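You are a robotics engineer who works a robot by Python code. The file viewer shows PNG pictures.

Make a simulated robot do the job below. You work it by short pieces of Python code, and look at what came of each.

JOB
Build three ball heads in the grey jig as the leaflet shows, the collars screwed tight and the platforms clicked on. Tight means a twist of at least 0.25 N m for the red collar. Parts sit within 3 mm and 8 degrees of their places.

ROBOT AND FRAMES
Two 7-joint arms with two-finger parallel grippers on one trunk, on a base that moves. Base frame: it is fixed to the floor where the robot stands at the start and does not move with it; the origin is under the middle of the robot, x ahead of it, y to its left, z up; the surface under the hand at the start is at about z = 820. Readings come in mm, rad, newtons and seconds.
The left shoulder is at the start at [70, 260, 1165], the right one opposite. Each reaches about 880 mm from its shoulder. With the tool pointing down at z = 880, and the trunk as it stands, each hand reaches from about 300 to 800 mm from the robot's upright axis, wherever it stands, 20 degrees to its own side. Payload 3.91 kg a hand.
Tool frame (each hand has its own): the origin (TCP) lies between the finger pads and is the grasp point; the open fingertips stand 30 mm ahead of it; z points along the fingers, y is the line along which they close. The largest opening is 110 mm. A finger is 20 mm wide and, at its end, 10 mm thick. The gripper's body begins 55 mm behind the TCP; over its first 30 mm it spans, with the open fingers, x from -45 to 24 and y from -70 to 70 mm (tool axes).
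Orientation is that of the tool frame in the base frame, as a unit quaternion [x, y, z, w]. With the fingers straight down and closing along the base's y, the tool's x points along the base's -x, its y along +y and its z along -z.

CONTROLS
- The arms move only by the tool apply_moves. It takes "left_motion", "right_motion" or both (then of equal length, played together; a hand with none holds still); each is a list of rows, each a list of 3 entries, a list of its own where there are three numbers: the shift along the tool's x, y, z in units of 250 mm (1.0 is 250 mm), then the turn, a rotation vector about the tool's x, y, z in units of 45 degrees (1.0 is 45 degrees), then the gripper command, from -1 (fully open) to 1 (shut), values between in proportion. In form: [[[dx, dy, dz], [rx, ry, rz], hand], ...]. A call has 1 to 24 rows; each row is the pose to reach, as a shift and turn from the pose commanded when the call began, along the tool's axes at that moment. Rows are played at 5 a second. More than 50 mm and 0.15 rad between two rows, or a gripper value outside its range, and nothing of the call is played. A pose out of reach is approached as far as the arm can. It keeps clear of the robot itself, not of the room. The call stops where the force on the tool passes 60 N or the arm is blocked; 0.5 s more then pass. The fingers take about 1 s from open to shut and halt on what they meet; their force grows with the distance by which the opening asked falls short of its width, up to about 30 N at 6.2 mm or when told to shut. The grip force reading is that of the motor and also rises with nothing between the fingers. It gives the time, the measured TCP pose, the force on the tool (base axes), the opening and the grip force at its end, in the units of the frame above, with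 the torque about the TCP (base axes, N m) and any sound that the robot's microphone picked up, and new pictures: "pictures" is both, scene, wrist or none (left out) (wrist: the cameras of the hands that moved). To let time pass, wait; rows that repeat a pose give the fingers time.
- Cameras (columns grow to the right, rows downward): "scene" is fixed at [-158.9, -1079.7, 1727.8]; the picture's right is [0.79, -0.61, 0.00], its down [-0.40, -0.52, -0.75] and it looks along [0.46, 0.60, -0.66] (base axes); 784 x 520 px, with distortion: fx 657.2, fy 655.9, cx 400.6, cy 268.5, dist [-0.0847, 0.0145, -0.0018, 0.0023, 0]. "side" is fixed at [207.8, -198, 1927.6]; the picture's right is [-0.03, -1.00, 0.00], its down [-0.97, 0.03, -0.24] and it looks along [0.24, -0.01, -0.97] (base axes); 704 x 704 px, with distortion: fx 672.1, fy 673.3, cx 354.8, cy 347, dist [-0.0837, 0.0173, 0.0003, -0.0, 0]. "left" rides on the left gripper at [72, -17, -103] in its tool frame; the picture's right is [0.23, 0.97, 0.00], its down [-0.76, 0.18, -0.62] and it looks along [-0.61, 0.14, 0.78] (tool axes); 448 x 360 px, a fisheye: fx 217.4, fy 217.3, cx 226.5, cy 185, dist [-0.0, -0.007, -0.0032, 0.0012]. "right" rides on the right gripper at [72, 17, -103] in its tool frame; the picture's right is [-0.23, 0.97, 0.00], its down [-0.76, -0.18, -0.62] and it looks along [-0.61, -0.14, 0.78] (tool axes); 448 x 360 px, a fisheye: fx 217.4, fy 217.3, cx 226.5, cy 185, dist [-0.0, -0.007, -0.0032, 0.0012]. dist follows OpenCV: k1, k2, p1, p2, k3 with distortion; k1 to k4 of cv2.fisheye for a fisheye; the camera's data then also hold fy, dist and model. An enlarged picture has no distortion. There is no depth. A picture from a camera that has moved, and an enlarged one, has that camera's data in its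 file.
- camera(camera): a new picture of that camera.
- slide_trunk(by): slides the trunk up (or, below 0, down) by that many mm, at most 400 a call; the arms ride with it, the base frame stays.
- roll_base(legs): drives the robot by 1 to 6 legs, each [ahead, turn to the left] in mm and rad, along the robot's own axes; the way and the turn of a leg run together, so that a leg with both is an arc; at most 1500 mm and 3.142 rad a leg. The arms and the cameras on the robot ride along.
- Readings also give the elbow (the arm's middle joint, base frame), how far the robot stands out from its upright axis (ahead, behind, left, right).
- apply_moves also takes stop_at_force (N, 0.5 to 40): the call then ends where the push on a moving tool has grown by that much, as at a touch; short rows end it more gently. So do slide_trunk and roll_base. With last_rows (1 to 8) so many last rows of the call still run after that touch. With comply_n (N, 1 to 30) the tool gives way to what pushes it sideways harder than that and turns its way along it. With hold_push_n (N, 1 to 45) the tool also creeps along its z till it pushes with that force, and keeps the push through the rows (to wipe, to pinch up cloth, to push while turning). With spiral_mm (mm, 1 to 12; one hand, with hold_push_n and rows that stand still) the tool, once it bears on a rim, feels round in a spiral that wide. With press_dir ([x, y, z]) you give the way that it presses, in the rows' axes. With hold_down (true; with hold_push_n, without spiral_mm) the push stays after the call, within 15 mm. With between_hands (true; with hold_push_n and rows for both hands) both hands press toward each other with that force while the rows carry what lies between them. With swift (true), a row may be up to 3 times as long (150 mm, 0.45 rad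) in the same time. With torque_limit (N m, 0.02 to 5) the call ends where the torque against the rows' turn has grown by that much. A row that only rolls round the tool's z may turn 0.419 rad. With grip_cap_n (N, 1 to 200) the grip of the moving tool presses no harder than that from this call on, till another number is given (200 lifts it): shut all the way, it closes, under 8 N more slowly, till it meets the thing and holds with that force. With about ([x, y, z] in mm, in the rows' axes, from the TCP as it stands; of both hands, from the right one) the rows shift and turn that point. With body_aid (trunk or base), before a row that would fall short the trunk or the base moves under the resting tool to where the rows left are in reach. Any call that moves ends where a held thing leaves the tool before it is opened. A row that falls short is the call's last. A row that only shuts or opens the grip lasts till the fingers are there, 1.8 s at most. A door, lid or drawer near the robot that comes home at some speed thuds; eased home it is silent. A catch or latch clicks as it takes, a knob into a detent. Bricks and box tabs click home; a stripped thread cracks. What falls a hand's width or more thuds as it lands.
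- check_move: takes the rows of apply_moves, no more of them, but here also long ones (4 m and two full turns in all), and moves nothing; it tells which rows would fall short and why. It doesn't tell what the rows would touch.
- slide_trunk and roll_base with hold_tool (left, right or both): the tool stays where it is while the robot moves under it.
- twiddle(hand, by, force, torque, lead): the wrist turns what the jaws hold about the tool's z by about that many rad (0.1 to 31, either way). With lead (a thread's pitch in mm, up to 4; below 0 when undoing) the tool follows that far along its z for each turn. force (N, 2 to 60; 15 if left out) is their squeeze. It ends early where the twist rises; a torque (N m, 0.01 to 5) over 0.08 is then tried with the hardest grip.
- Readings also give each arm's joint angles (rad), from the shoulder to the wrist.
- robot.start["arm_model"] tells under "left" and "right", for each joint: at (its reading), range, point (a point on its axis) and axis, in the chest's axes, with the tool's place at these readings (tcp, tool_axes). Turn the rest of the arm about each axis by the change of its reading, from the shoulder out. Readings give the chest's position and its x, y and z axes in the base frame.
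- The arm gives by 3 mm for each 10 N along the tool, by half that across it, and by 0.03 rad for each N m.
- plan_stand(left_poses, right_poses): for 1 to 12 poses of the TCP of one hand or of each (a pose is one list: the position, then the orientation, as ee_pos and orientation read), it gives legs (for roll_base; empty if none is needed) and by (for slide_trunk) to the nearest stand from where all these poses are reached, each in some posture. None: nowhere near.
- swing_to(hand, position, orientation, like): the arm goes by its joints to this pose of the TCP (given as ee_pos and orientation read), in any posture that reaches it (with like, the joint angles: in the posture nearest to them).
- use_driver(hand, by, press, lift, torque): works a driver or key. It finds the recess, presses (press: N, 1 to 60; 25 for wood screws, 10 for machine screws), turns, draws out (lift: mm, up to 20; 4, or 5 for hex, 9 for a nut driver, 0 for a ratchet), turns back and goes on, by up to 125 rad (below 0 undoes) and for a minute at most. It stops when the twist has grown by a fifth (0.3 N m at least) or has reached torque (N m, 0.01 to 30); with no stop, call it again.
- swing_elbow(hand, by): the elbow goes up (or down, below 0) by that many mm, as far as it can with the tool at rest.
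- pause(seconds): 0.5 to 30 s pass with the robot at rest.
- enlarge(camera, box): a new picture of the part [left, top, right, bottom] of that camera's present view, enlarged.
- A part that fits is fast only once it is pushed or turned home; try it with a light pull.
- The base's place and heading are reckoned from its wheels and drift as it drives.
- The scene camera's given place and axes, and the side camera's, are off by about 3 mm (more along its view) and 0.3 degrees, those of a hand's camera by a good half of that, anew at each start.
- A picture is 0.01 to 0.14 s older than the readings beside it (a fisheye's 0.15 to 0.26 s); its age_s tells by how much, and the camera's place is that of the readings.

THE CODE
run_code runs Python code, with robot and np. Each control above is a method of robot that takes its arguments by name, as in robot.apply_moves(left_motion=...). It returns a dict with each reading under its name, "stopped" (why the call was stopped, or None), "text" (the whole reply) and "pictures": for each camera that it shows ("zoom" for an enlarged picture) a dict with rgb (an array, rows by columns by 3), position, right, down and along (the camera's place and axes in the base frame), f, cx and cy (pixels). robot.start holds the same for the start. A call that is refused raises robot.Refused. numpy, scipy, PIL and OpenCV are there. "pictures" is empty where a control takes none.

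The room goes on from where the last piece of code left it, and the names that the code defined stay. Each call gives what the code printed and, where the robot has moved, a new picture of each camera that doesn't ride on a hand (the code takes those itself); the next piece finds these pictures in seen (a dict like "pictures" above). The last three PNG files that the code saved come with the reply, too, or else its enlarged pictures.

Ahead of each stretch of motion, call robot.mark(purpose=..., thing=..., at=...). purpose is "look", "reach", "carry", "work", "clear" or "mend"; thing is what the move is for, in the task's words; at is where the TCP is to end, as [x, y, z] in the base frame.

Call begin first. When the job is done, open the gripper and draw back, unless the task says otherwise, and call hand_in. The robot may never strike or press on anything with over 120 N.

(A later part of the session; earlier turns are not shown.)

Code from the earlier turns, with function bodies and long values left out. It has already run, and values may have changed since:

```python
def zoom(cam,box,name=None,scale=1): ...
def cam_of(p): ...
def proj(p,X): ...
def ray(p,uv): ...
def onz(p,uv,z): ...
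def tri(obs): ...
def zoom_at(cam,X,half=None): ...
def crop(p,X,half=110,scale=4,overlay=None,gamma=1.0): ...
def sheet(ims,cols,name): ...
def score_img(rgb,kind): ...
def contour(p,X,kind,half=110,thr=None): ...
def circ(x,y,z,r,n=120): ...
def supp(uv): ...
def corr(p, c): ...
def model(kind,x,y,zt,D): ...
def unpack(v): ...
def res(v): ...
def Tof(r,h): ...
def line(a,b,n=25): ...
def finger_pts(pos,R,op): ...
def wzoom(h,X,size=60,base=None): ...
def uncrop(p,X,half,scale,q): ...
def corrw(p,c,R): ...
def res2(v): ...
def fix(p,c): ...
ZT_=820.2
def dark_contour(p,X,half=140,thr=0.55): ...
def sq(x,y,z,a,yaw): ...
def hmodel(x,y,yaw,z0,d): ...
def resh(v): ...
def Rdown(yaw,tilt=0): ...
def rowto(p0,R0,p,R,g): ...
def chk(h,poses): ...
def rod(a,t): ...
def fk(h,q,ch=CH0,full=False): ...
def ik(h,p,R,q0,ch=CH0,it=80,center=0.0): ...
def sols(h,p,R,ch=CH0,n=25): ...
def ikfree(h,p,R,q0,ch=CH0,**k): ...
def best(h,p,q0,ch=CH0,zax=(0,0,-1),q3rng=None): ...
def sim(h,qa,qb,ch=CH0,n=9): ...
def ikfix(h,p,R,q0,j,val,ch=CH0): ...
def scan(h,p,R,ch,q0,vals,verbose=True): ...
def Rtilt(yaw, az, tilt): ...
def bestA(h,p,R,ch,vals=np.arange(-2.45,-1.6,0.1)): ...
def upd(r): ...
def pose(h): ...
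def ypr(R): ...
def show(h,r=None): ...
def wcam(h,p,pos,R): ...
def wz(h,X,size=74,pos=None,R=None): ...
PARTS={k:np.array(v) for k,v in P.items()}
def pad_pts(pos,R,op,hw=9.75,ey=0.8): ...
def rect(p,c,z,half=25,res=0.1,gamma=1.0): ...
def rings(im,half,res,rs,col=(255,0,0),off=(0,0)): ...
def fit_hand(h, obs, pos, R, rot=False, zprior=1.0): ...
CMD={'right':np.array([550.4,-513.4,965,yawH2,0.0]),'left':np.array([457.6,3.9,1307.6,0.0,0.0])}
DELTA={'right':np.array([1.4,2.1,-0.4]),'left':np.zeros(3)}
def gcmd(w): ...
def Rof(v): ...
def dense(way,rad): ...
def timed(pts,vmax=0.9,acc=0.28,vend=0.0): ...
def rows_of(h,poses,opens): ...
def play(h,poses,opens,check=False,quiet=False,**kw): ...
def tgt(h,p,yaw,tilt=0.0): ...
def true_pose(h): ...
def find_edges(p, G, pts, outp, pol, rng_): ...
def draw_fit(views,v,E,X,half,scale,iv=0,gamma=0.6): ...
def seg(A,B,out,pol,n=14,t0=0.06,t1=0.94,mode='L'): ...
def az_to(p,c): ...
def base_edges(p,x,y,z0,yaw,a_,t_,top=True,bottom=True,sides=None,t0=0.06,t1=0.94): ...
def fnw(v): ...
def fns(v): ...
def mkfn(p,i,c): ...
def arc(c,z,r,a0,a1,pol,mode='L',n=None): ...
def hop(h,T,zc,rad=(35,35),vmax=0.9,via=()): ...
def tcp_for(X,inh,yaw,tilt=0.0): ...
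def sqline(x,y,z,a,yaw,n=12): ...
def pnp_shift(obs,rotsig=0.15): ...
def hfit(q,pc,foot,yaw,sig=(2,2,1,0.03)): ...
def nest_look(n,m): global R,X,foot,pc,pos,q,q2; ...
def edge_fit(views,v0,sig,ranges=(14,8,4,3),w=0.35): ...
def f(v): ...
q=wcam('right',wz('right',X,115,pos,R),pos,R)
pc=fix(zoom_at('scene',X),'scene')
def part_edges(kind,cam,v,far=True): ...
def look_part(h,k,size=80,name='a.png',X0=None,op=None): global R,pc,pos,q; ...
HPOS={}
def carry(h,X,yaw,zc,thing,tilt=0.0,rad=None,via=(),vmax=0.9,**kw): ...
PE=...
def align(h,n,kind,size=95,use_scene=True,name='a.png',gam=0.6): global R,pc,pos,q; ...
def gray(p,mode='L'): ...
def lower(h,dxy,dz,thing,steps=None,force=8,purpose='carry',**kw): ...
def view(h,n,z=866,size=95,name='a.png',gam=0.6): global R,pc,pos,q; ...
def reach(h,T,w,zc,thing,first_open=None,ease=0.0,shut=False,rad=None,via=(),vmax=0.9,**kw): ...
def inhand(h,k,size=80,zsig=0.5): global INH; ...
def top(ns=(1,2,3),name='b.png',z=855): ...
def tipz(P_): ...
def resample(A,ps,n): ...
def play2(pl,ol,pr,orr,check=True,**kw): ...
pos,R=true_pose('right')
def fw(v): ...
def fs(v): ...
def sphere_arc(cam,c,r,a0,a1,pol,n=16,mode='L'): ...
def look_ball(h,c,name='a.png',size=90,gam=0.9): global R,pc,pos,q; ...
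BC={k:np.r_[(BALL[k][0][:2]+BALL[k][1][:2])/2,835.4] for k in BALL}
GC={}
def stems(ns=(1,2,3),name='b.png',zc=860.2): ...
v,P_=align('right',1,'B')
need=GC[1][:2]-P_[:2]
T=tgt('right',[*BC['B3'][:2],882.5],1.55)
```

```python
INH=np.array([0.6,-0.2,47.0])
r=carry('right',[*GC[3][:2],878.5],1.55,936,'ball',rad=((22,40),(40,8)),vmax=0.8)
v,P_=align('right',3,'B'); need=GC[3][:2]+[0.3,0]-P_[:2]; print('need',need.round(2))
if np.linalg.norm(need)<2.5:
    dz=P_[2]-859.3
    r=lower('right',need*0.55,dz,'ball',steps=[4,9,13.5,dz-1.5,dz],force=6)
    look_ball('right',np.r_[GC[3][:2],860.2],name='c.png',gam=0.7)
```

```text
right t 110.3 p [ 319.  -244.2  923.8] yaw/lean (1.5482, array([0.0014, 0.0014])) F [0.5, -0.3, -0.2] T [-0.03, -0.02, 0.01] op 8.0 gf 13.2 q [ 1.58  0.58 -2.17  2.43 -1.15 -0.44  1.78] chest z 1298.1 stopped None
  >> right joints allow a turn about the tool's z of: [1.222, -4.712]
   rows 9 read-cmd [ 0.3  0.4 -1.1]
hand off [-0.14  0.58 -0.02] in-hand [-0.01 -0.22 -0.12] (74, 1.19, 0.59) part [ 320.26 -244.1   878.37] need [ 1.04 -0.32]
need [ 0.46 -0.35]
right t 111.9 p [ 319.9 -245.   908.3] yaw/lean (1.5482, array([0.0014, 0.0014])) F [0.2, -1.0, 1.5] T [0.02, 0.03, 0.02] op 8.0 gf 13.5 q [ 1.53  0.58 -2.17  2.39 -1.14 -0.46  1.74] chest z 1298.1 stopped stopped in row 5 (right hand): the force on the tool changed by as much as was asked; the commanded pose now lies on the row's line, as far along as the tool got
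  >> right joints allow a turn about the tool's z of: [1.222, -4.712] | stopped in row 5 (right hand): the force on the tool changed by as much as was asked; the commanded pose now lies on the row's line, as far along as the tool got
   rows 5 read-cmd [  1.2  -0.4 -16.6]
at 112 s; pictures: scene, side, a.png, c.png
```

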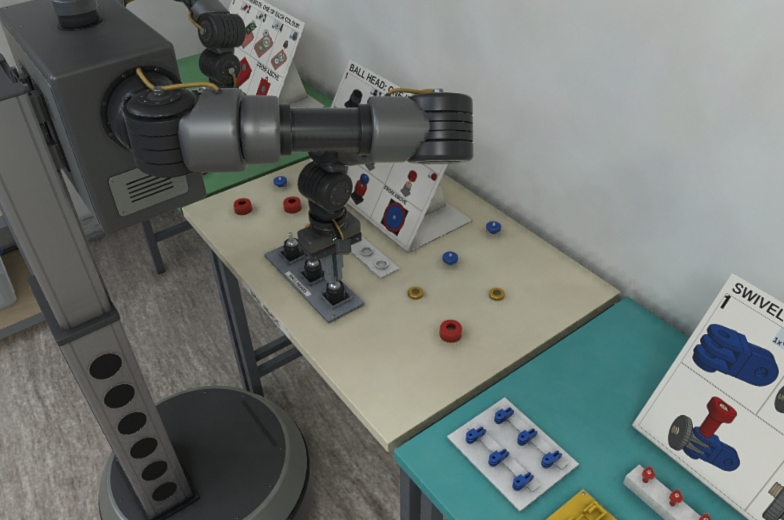

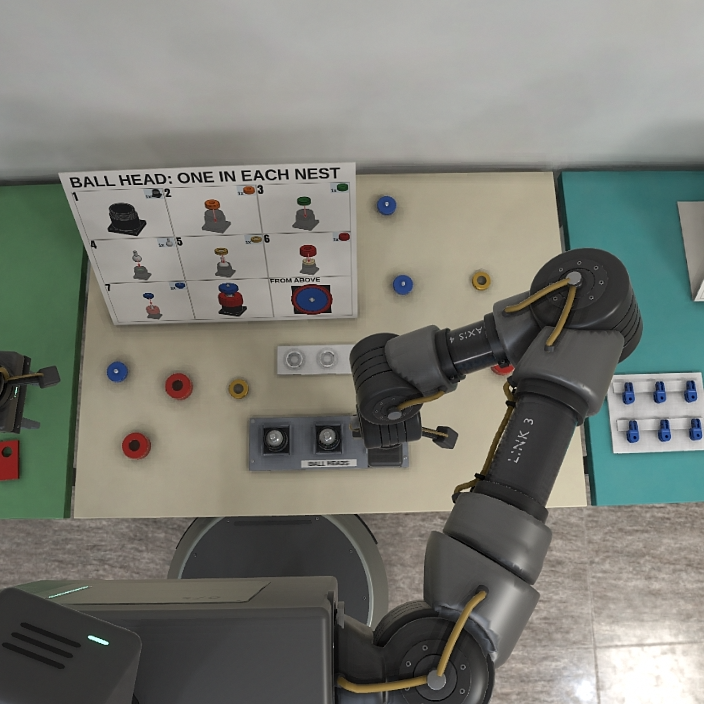

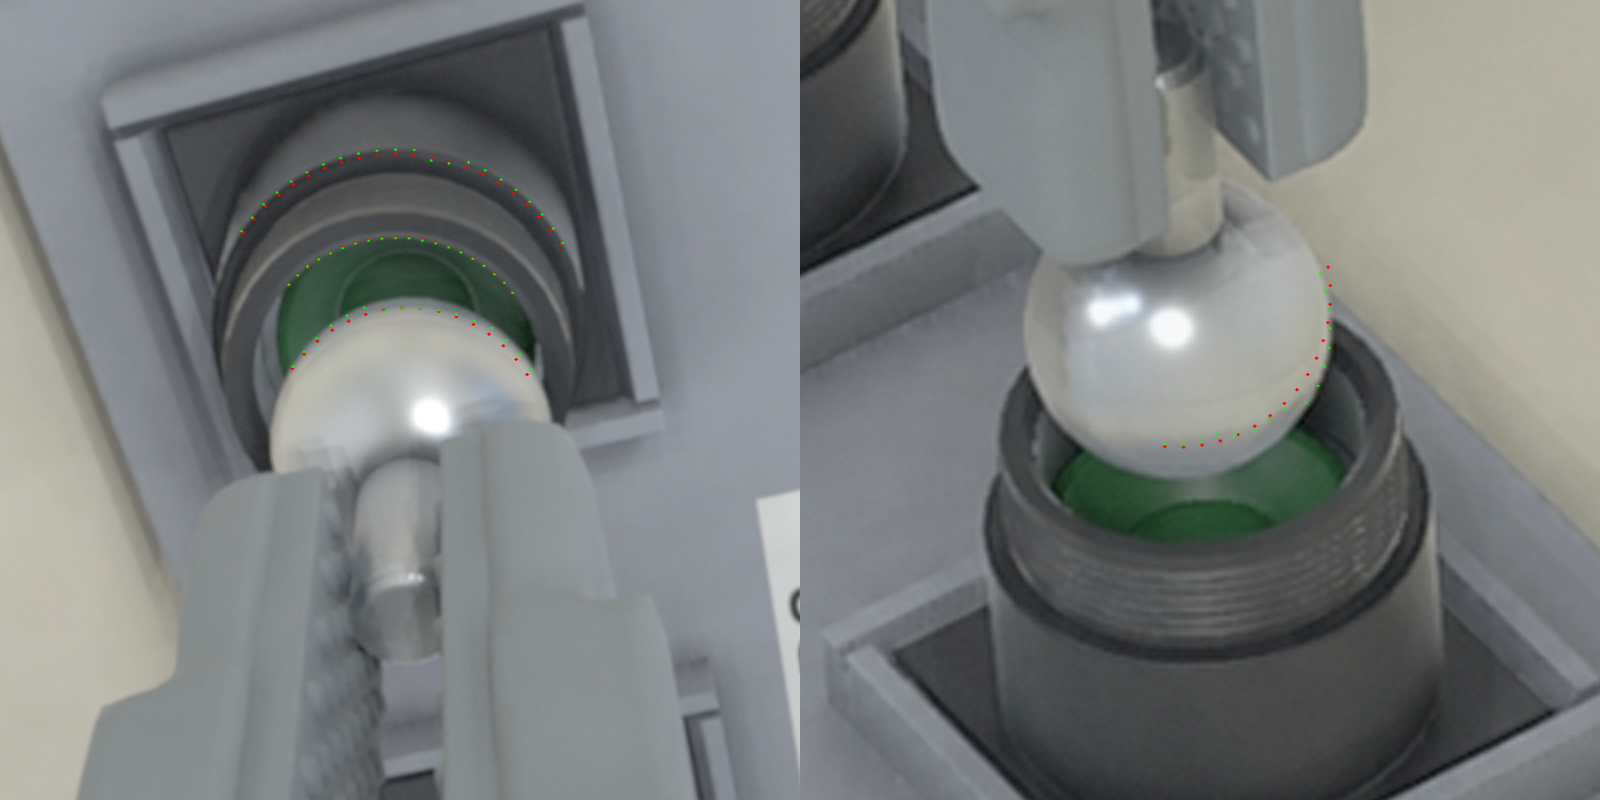

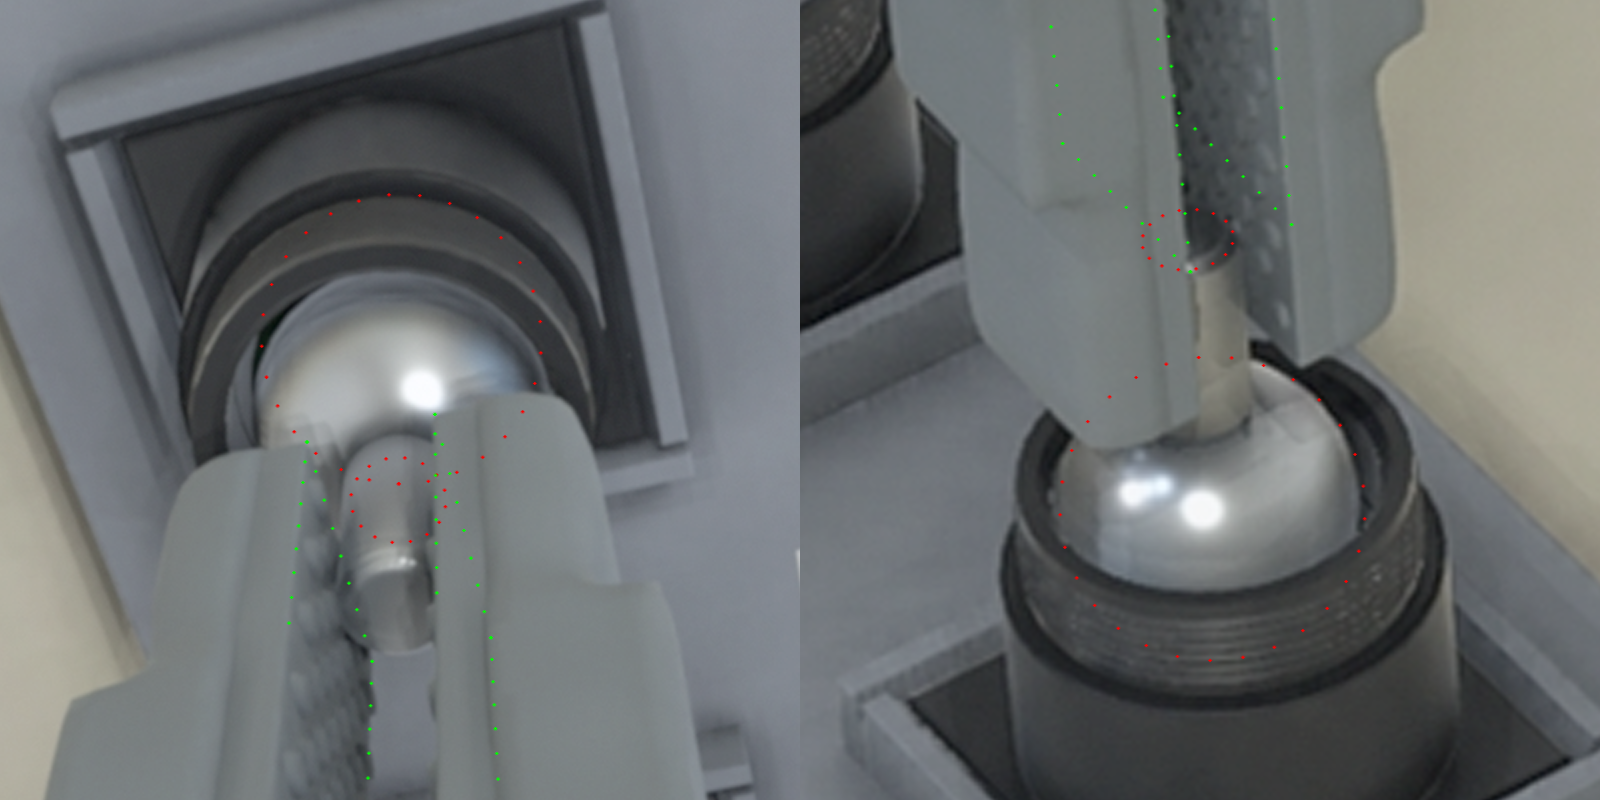

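```python
CMD['right']=CMD['right']+[0.25,-0.19,0,0,0]; CMD['right'][2]=907.9
PE['Y']=dict(w=lambda v,az:[arc(v,v[2]+0.4,15.8,az-45,az+45,-1,'Y'),arc(v,v[2]+6.6,15.75,az+135,az+225,-1,'Y'),arc(v,v[2]+7.3,8.6,az-70,az+70,1,'Y')],
             s=lambda v,az:[arc(v,v[2]+0.4,15.75,az-15,az+70,-1,'Y'),arc(v,v[2]+7.1,15.2,az+140,az+200,-1,'Y')])
T=tgt('right',[*PARTS['Y2'],853.4],1.55)
r=reach('right',T,44,940,'gold ring',first_open=24,shut=True,rad=((13,40),(50,45)))
inhand('right','Y2',size=90,zsig=0.8); stems()
```

```text
right t 116.1 p [ 459.9 -327.   853.9] yaw/lean (1.5482, array([0.0014, 0.0014])) F [-0.4, 0.4, -0.2] T [0.03, 0.01, 0.03] op 31.0 gf 14.4 q [ 1.48  0.73 -2.15  1.78 -0.96 -0.19  1.03] chest z 1299.4 stopped None
  >> right joints allow a turn about the tool's z of: [2.094, -4.014]
   rows 13 read-cmd [ 1.3 -0.3  1.1]
in hand [ 0.77  0.16 33.44] (64, 0.54, 0.75)
at 116 s; pictures: scene, side, a.png, b.png
```

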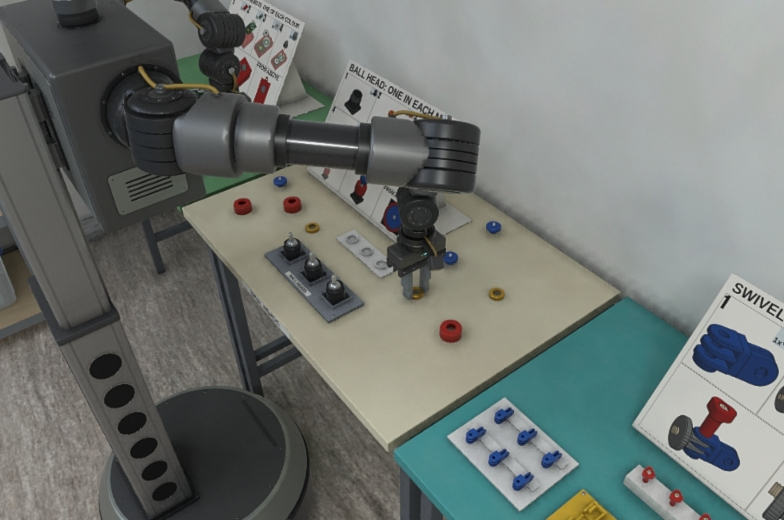

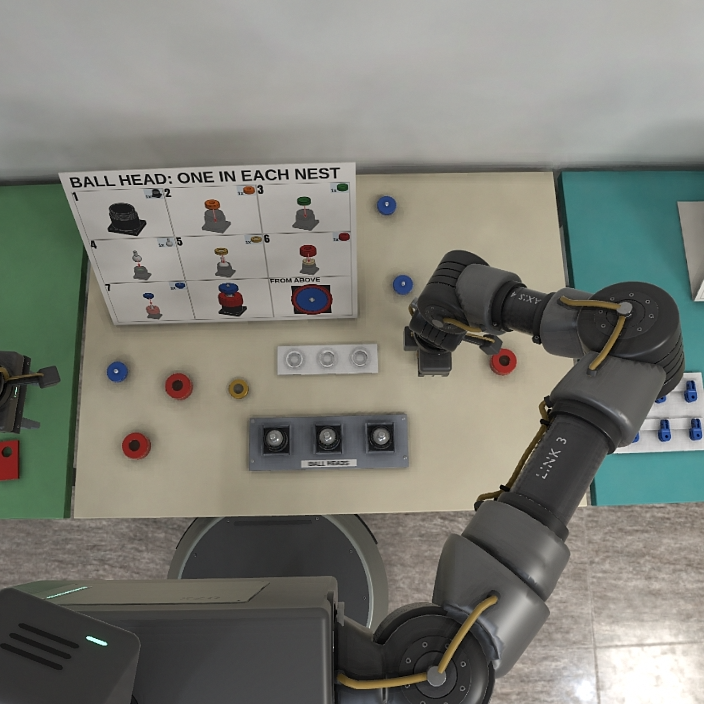

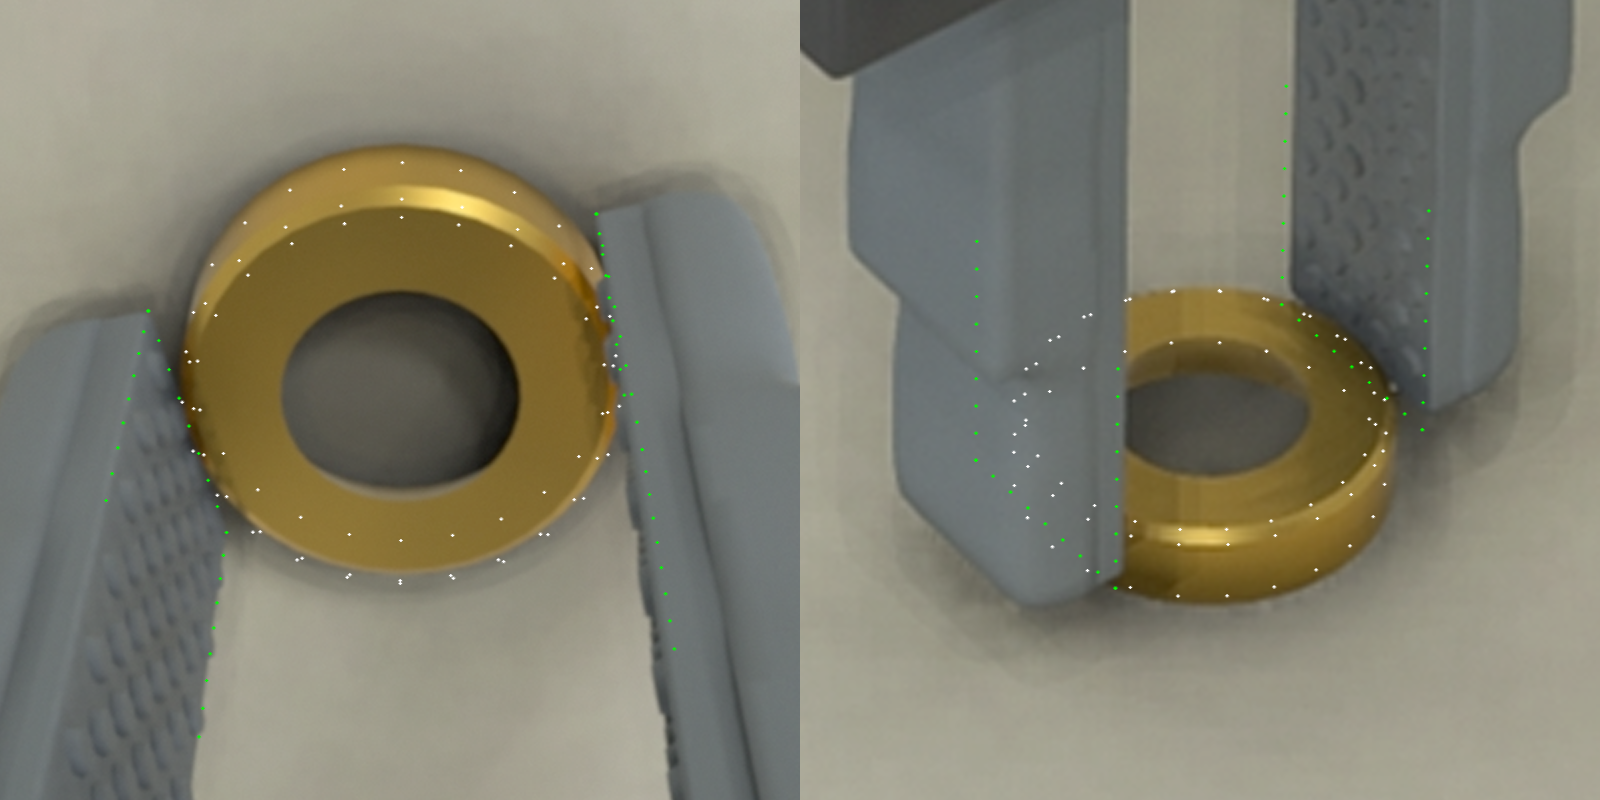

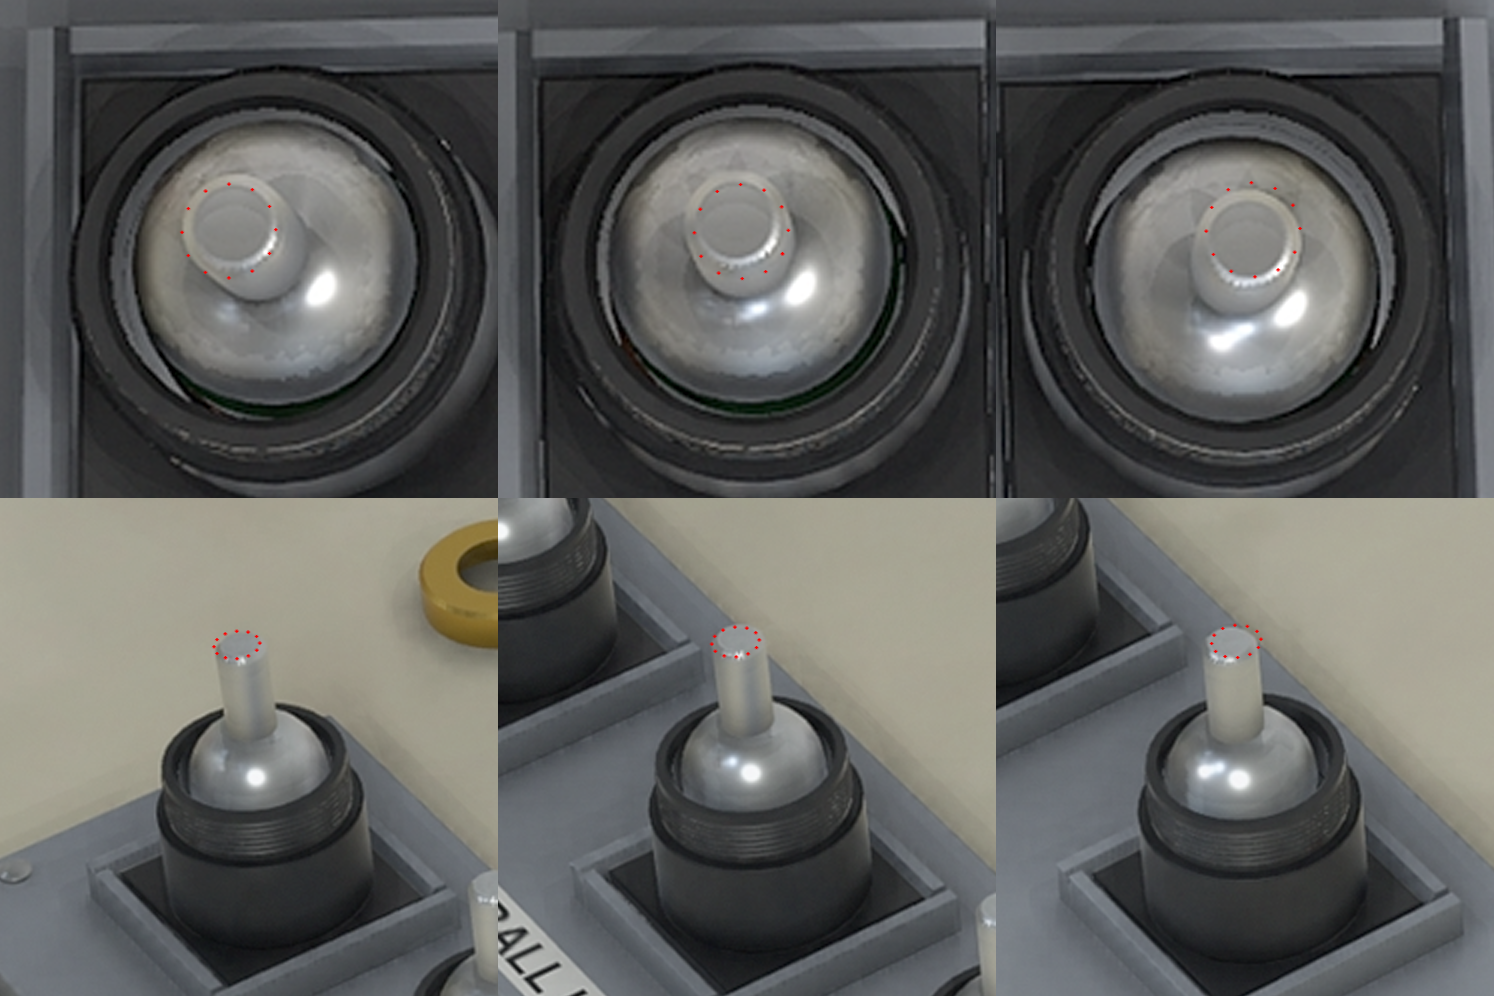

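```python
DELTA['right']=np.array([1.7,0.9,1.5])
look_part('right','Y2',90)
def fw(v):
    az=az_to(q,v); return [arc(v,v[2]+0.3,v[3],az-45,az+45,-1,'Y'),arc(v,v[2]+v[5]-0.7,v[3],az+135,az+225,-1,'Y'),arc(v,v[2]+v[5],v[4],az-100,az+100,1,'Y')]
v,E,st=edge_fit([(q,fw)],[*PARTS['Y2'],ZT_,15.8,8.6,7.4],[2,2,0.4,0.3,0.3,0.5],ranges=(14,7,4,3)); print(v.round(2),st)
rY,rYi,hY=v[3:6]
PE['Y']=dict(w=lambda v,az:[arc(v,v[2]+0.3,rY,az-45,az+45,-1,'Y'),arc(v,v[2]+hY-0.7,rY,az+135,az+225,-1,'Y'),arc(v,v[2]+hY,rYi,az-70,az+70,1,'Y')],
             s=lambda v,az:[arc(v,v[2]+0.3,rY-0.1,az-15,az+70,-1,'Y'),arc(v,v[2]+hY-0.3,rY-0.6,az+140,az+200,-1,'Y')])
INH=R.T@(v[:3]-pos); print(INH)
BP={1:HPOS[1]+[0.3,-0.2],2:HPOS[2]+[0.6,-0.1],3:HPOS[3]+[-0.85,0.2]}
r=carry('right',[*BP[3],895.5],1.55,941,'gold ring',rad=((55,50),(45,8)),vmax=0.85)
v,P_=align('right',3,'Y',size=110)
```

```text
[ 460.17 -326.52  820.2    15.85    8.51    7.62] (76, 0.26, 1.0)
[ 0.67393414  0.13788863 34.10000612]
right t 118.5 p [ 319.8 -243.5  927.6] yaw/lean (1.5482, array([0.0014, 0.0014])) F [-0.3, 0.4, 0.3] T [0.01, 0.01, 0.03] op 31.0 gf 14.0 q [ 1.58  0.58 -2.15  2.44 -1.17 -0.42  1.8 ] chest z 1297.8 stopped None
  >> right joints allow a turn about the tool's z of: [1.222, -4.712]
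   rows 10 read-cmd [ 0.9  1.  -0.5]
hand off [-0.38  0.25 -1.23] in-hand [-0.01 -0.04 -0.1 ] (135, 0.48, 0.81) part [ 320.06 -244.01  894.17] need [ 1.24 -0.41]
at 119 s; pictures: scene, side, a.png
```

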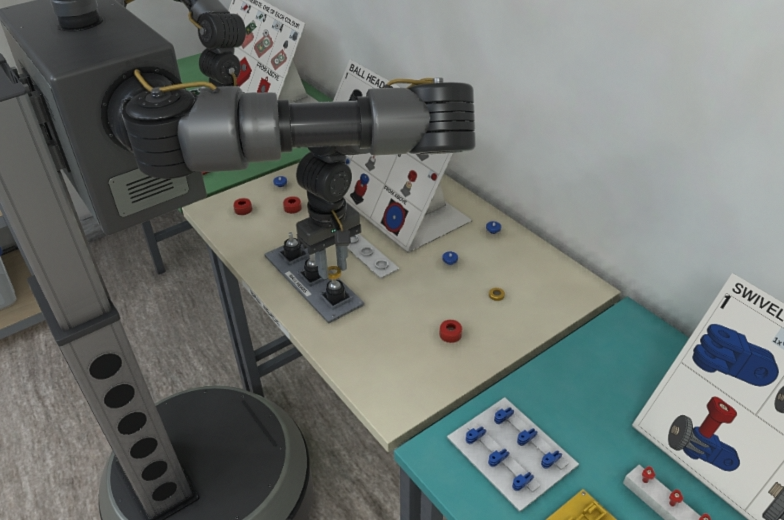

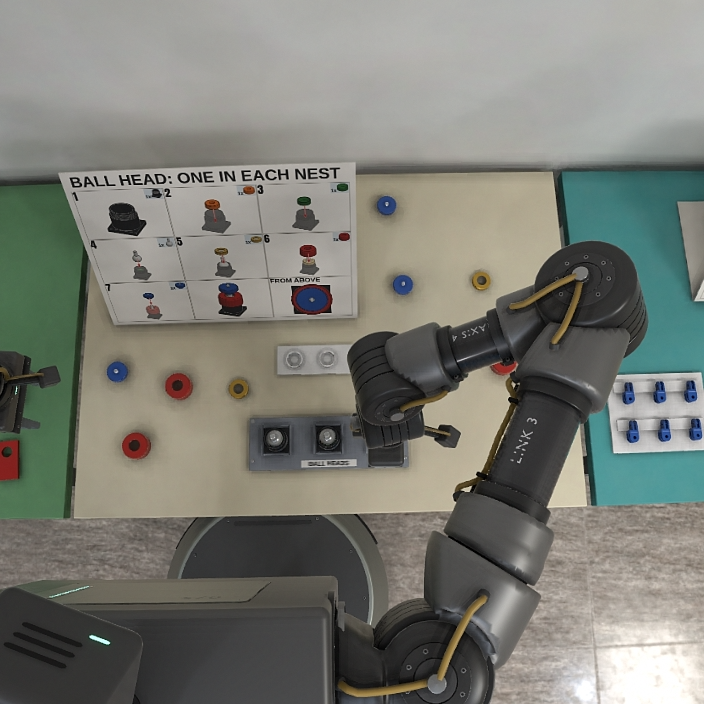

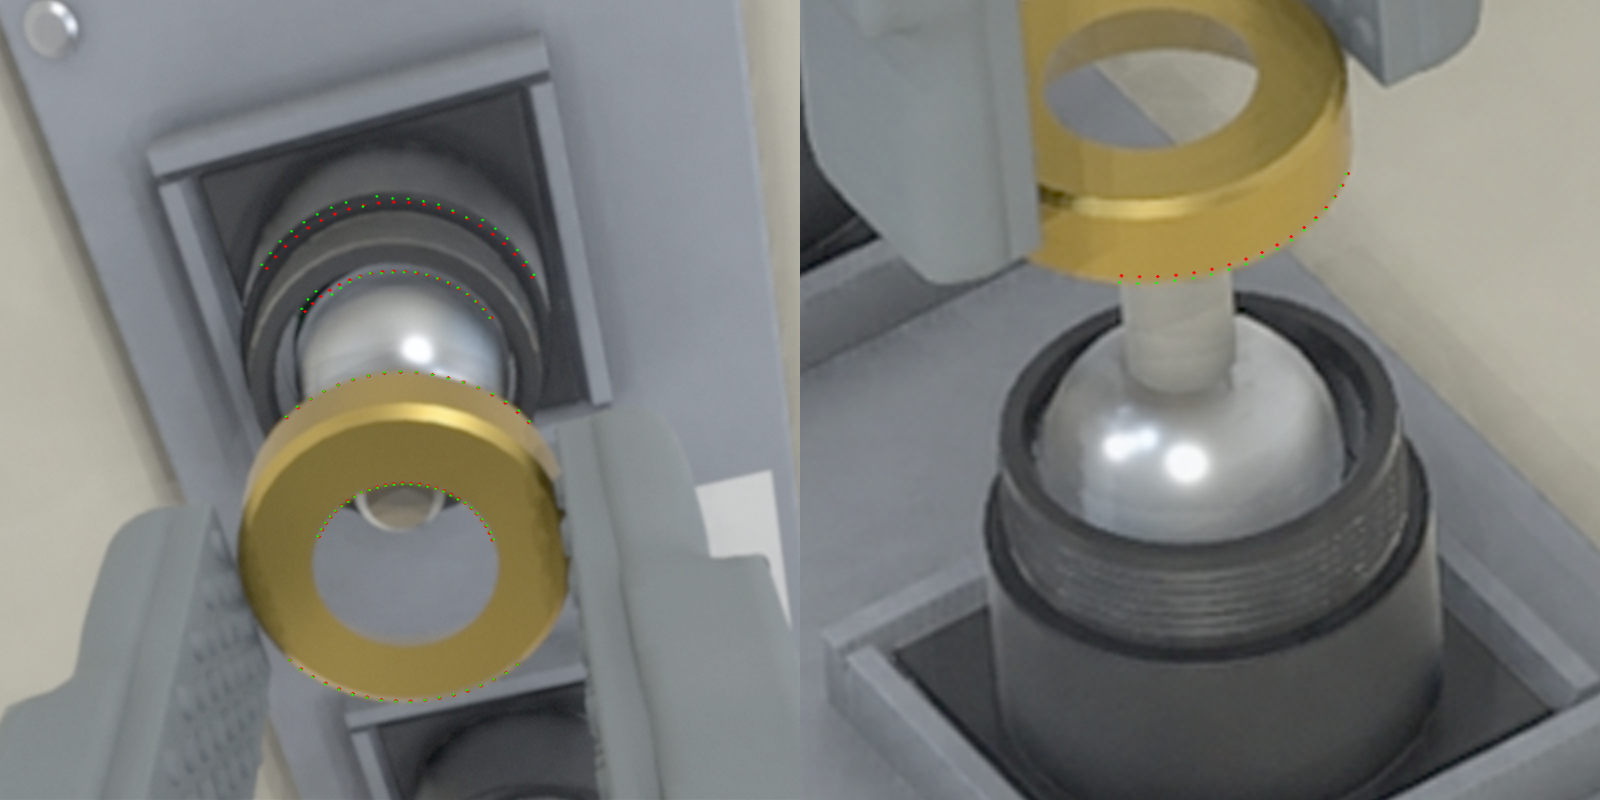

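```python
def align2(h,n,kind,size=110,use_scene=True,name='a.png',gam=0.6,zc=876,sig=(1.5,1.5,1.2,0.3,0.3,0.3)):
    global pos,R,q,pc
    pos,R=true_pose(h); part=pos+R@INH; H=HPOS[n]; X=np.r_[H,zc]
    q=wcam(h,wz(h,X,size,pos,R),pos,R); pc=fix(zoom_at('scene',X),'scene')
    def fw(v):
        hc=H-v[:2]; az=az_to(q,H); pp=part+v[3:6]
        return [arc(hc,854.5-v[2],18.6,az-60,az+60,1),arc(hc,854.5-v[2],16.55,az-55,az+55,-1)]+PE[kind]['w'](pp,az_to(q,part))
    def fs(v): return PE[kind]['s'](part+v[3:6]+v[:3],az_to(pc,part))
    vw=[(q,fw)]+([(pc,fs)] if use_scene else [])
    v,E,st=edge_fit(vw,np.zeros(6),sig,ranges=(10,6,4,3))
    P_=part+v[:3]+v[3:]; print('hand off',v[:3].round(2),'in-hand',v[3:].round(2),st,'part',P_.round(2),'to housing axis',(H-P_[:2]).round(2))
    vw=[(q,fw),(pc,fs)]
    sheet([draw_fit(vw,v,E,X,200,2,0,gam),draw_fit(vw,v,E,X+[0,0,4],133,3,1,gam)],2,name)
    return v,P_
v,P_=align2('right',3,'Y'); need=BP[3]-P_[:2]; print(need)
```

```text
hand off [-0.31  1.08 -1.7 ] in-hand [-0.01 -0.04 -0.09] (139, 0.45, 0.91) part [ 320.12 -243.19  893.71] to housing axis [ 1.18 -1.24]
[ 0.32764953 -1.03540521]
at 119 s; pictures: a.png
```

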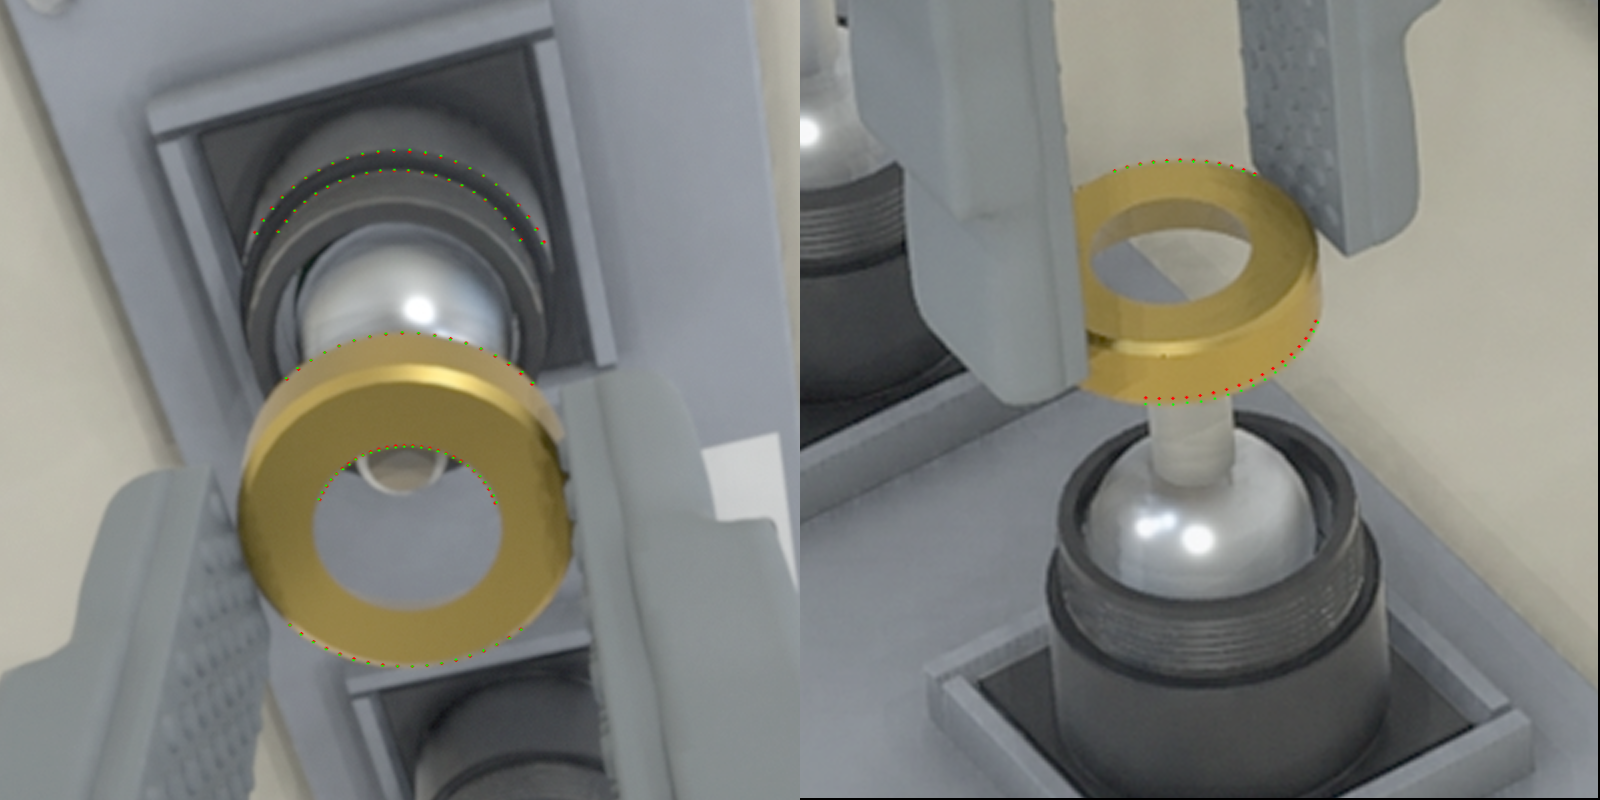

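```python
dz=P_[2]-865.2
r=lower('right',np.array([0.4,-0.7]),dz,'gold ring',steps=[4,9,14,19,23.5,dz-1.8,dz],force=7)
view('right',3,z=868,size=105)
```

```text
right t 120.4 p [ 319.2 -245.4  902. ] yaw/lean (1.5482, array([0.0014, 0.0014])) F [-0.4, 1.2, 0.2] T [-0.03, -0.01, 0.0] op 31.0 gf 13.9 q [ 1.51  0.59 -2.16  2.38 -1.15 -0.48  1.72] chest z 1297.8 stopped None
  >> right joints allow a turn about the tool's z of: [1.222, -4.712]
   rows 7 read-cmd [-0.1 -0.2  2.4]
at 120 s; pictures: scene, side, a.png
```

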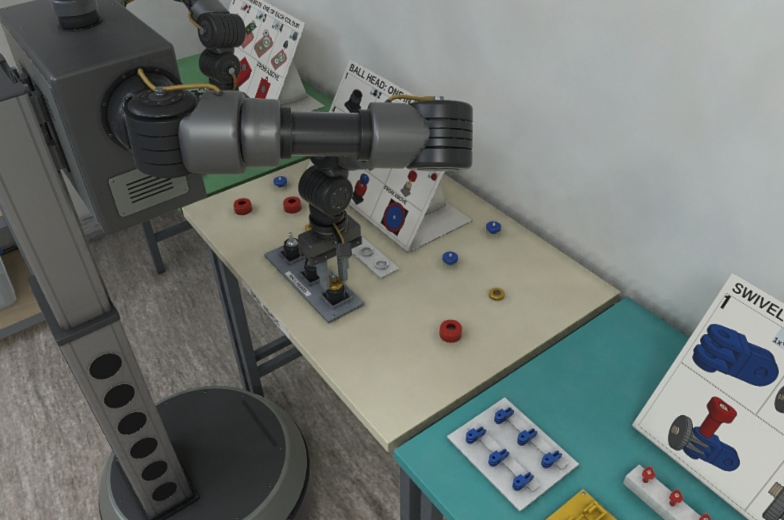

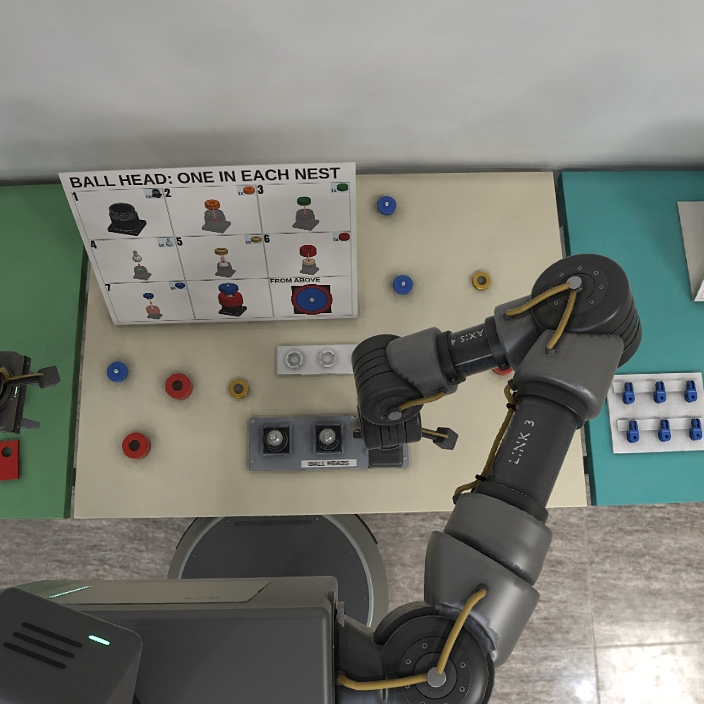

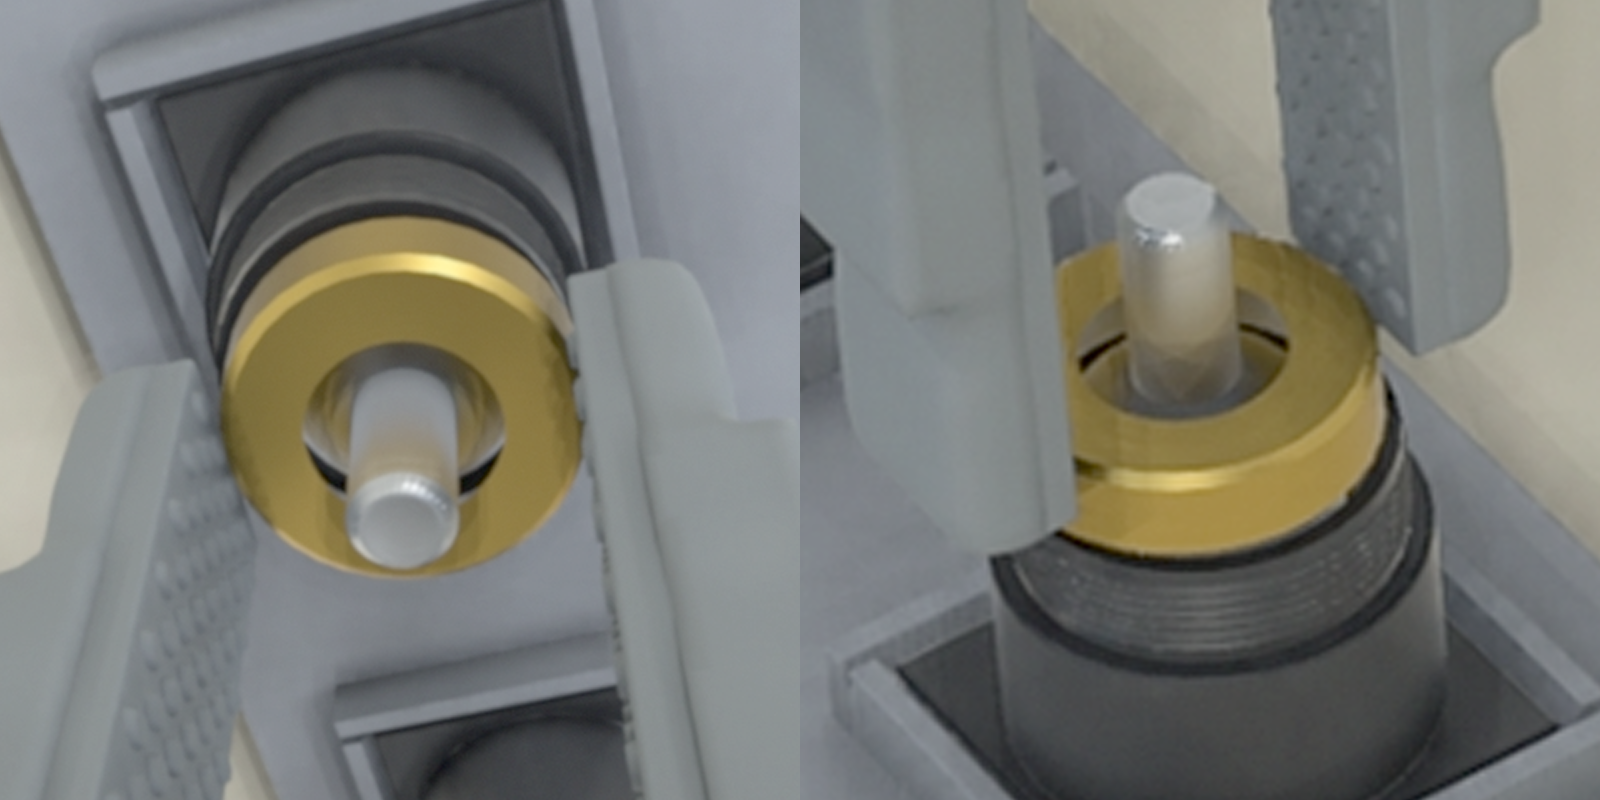

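```python
v,P_=align2('right',3,'Y',size=105,zc=868); print(BP[3]-P_[:2])
```

```text
hand off [-0.25  0.99 -1.03] in-hand [ 0.   -0.07 -0.07] (139, 0.58, 0.96) part [ 320.6  -244.01  865.88] to housing axis [ 0.7  -0.42]
[-0.14785743 -0.21681439]
at 120 s; pictures: a.png
```

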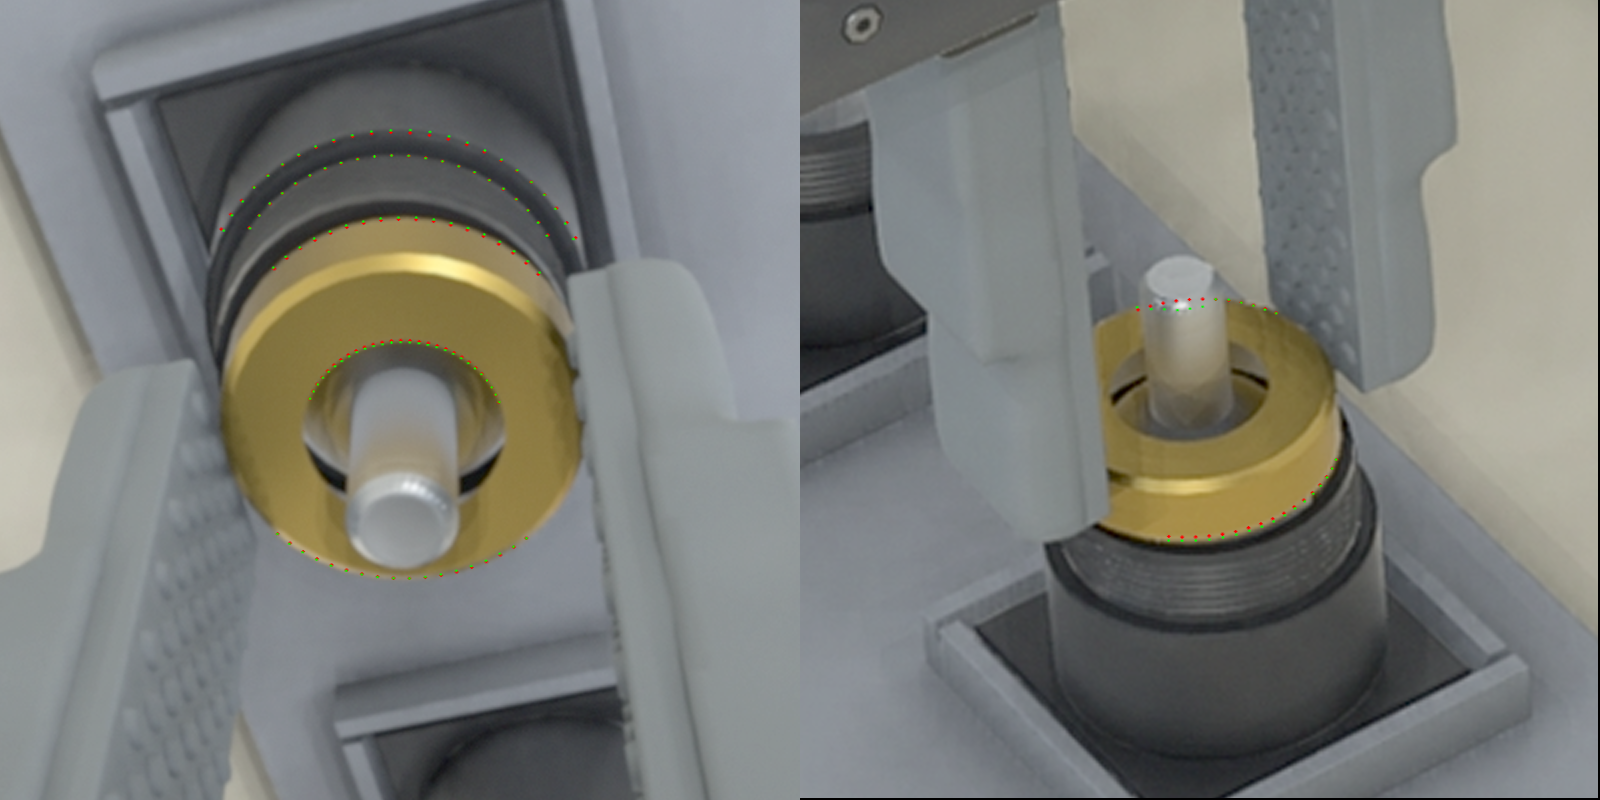

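```python
DELTA['right']=np.array([1.5,1.1,0.8])
T=tgt('right',[*PARTS['Y3'],853.2],1.5)
r=reach('right',T,44,938,'gold ring',first_open=42,ease=-1.1,shut=True,rad=((13,40),(60,45)))
inhand('right','Y3',size=90,zsig=0.8); stems()
```

```text
right t 125.6 p [ 586.1 -430.1  852.3] yaw/lean (1.5001, array([-0.0042,  0.0016])) F [0.6, 0.5, 0.4] T [0.02, 0.04, -0.03] op 31.0 gf 14.9 q [ 1.47  0.63 -2.18  1.08 -0.93  0.22  0.62] chest z 1299.4 stopped None
  >> right joints allow a turn about the tool's z of: [2.793, -3.84]
   rows 18 read-cmd [-0.6  1.1 -0.1]
in hand [ 0.91  0.06 33.39] (64, 0.25, 1.0)
at 126 s; pictures: scene, side, a.png, b.png
```

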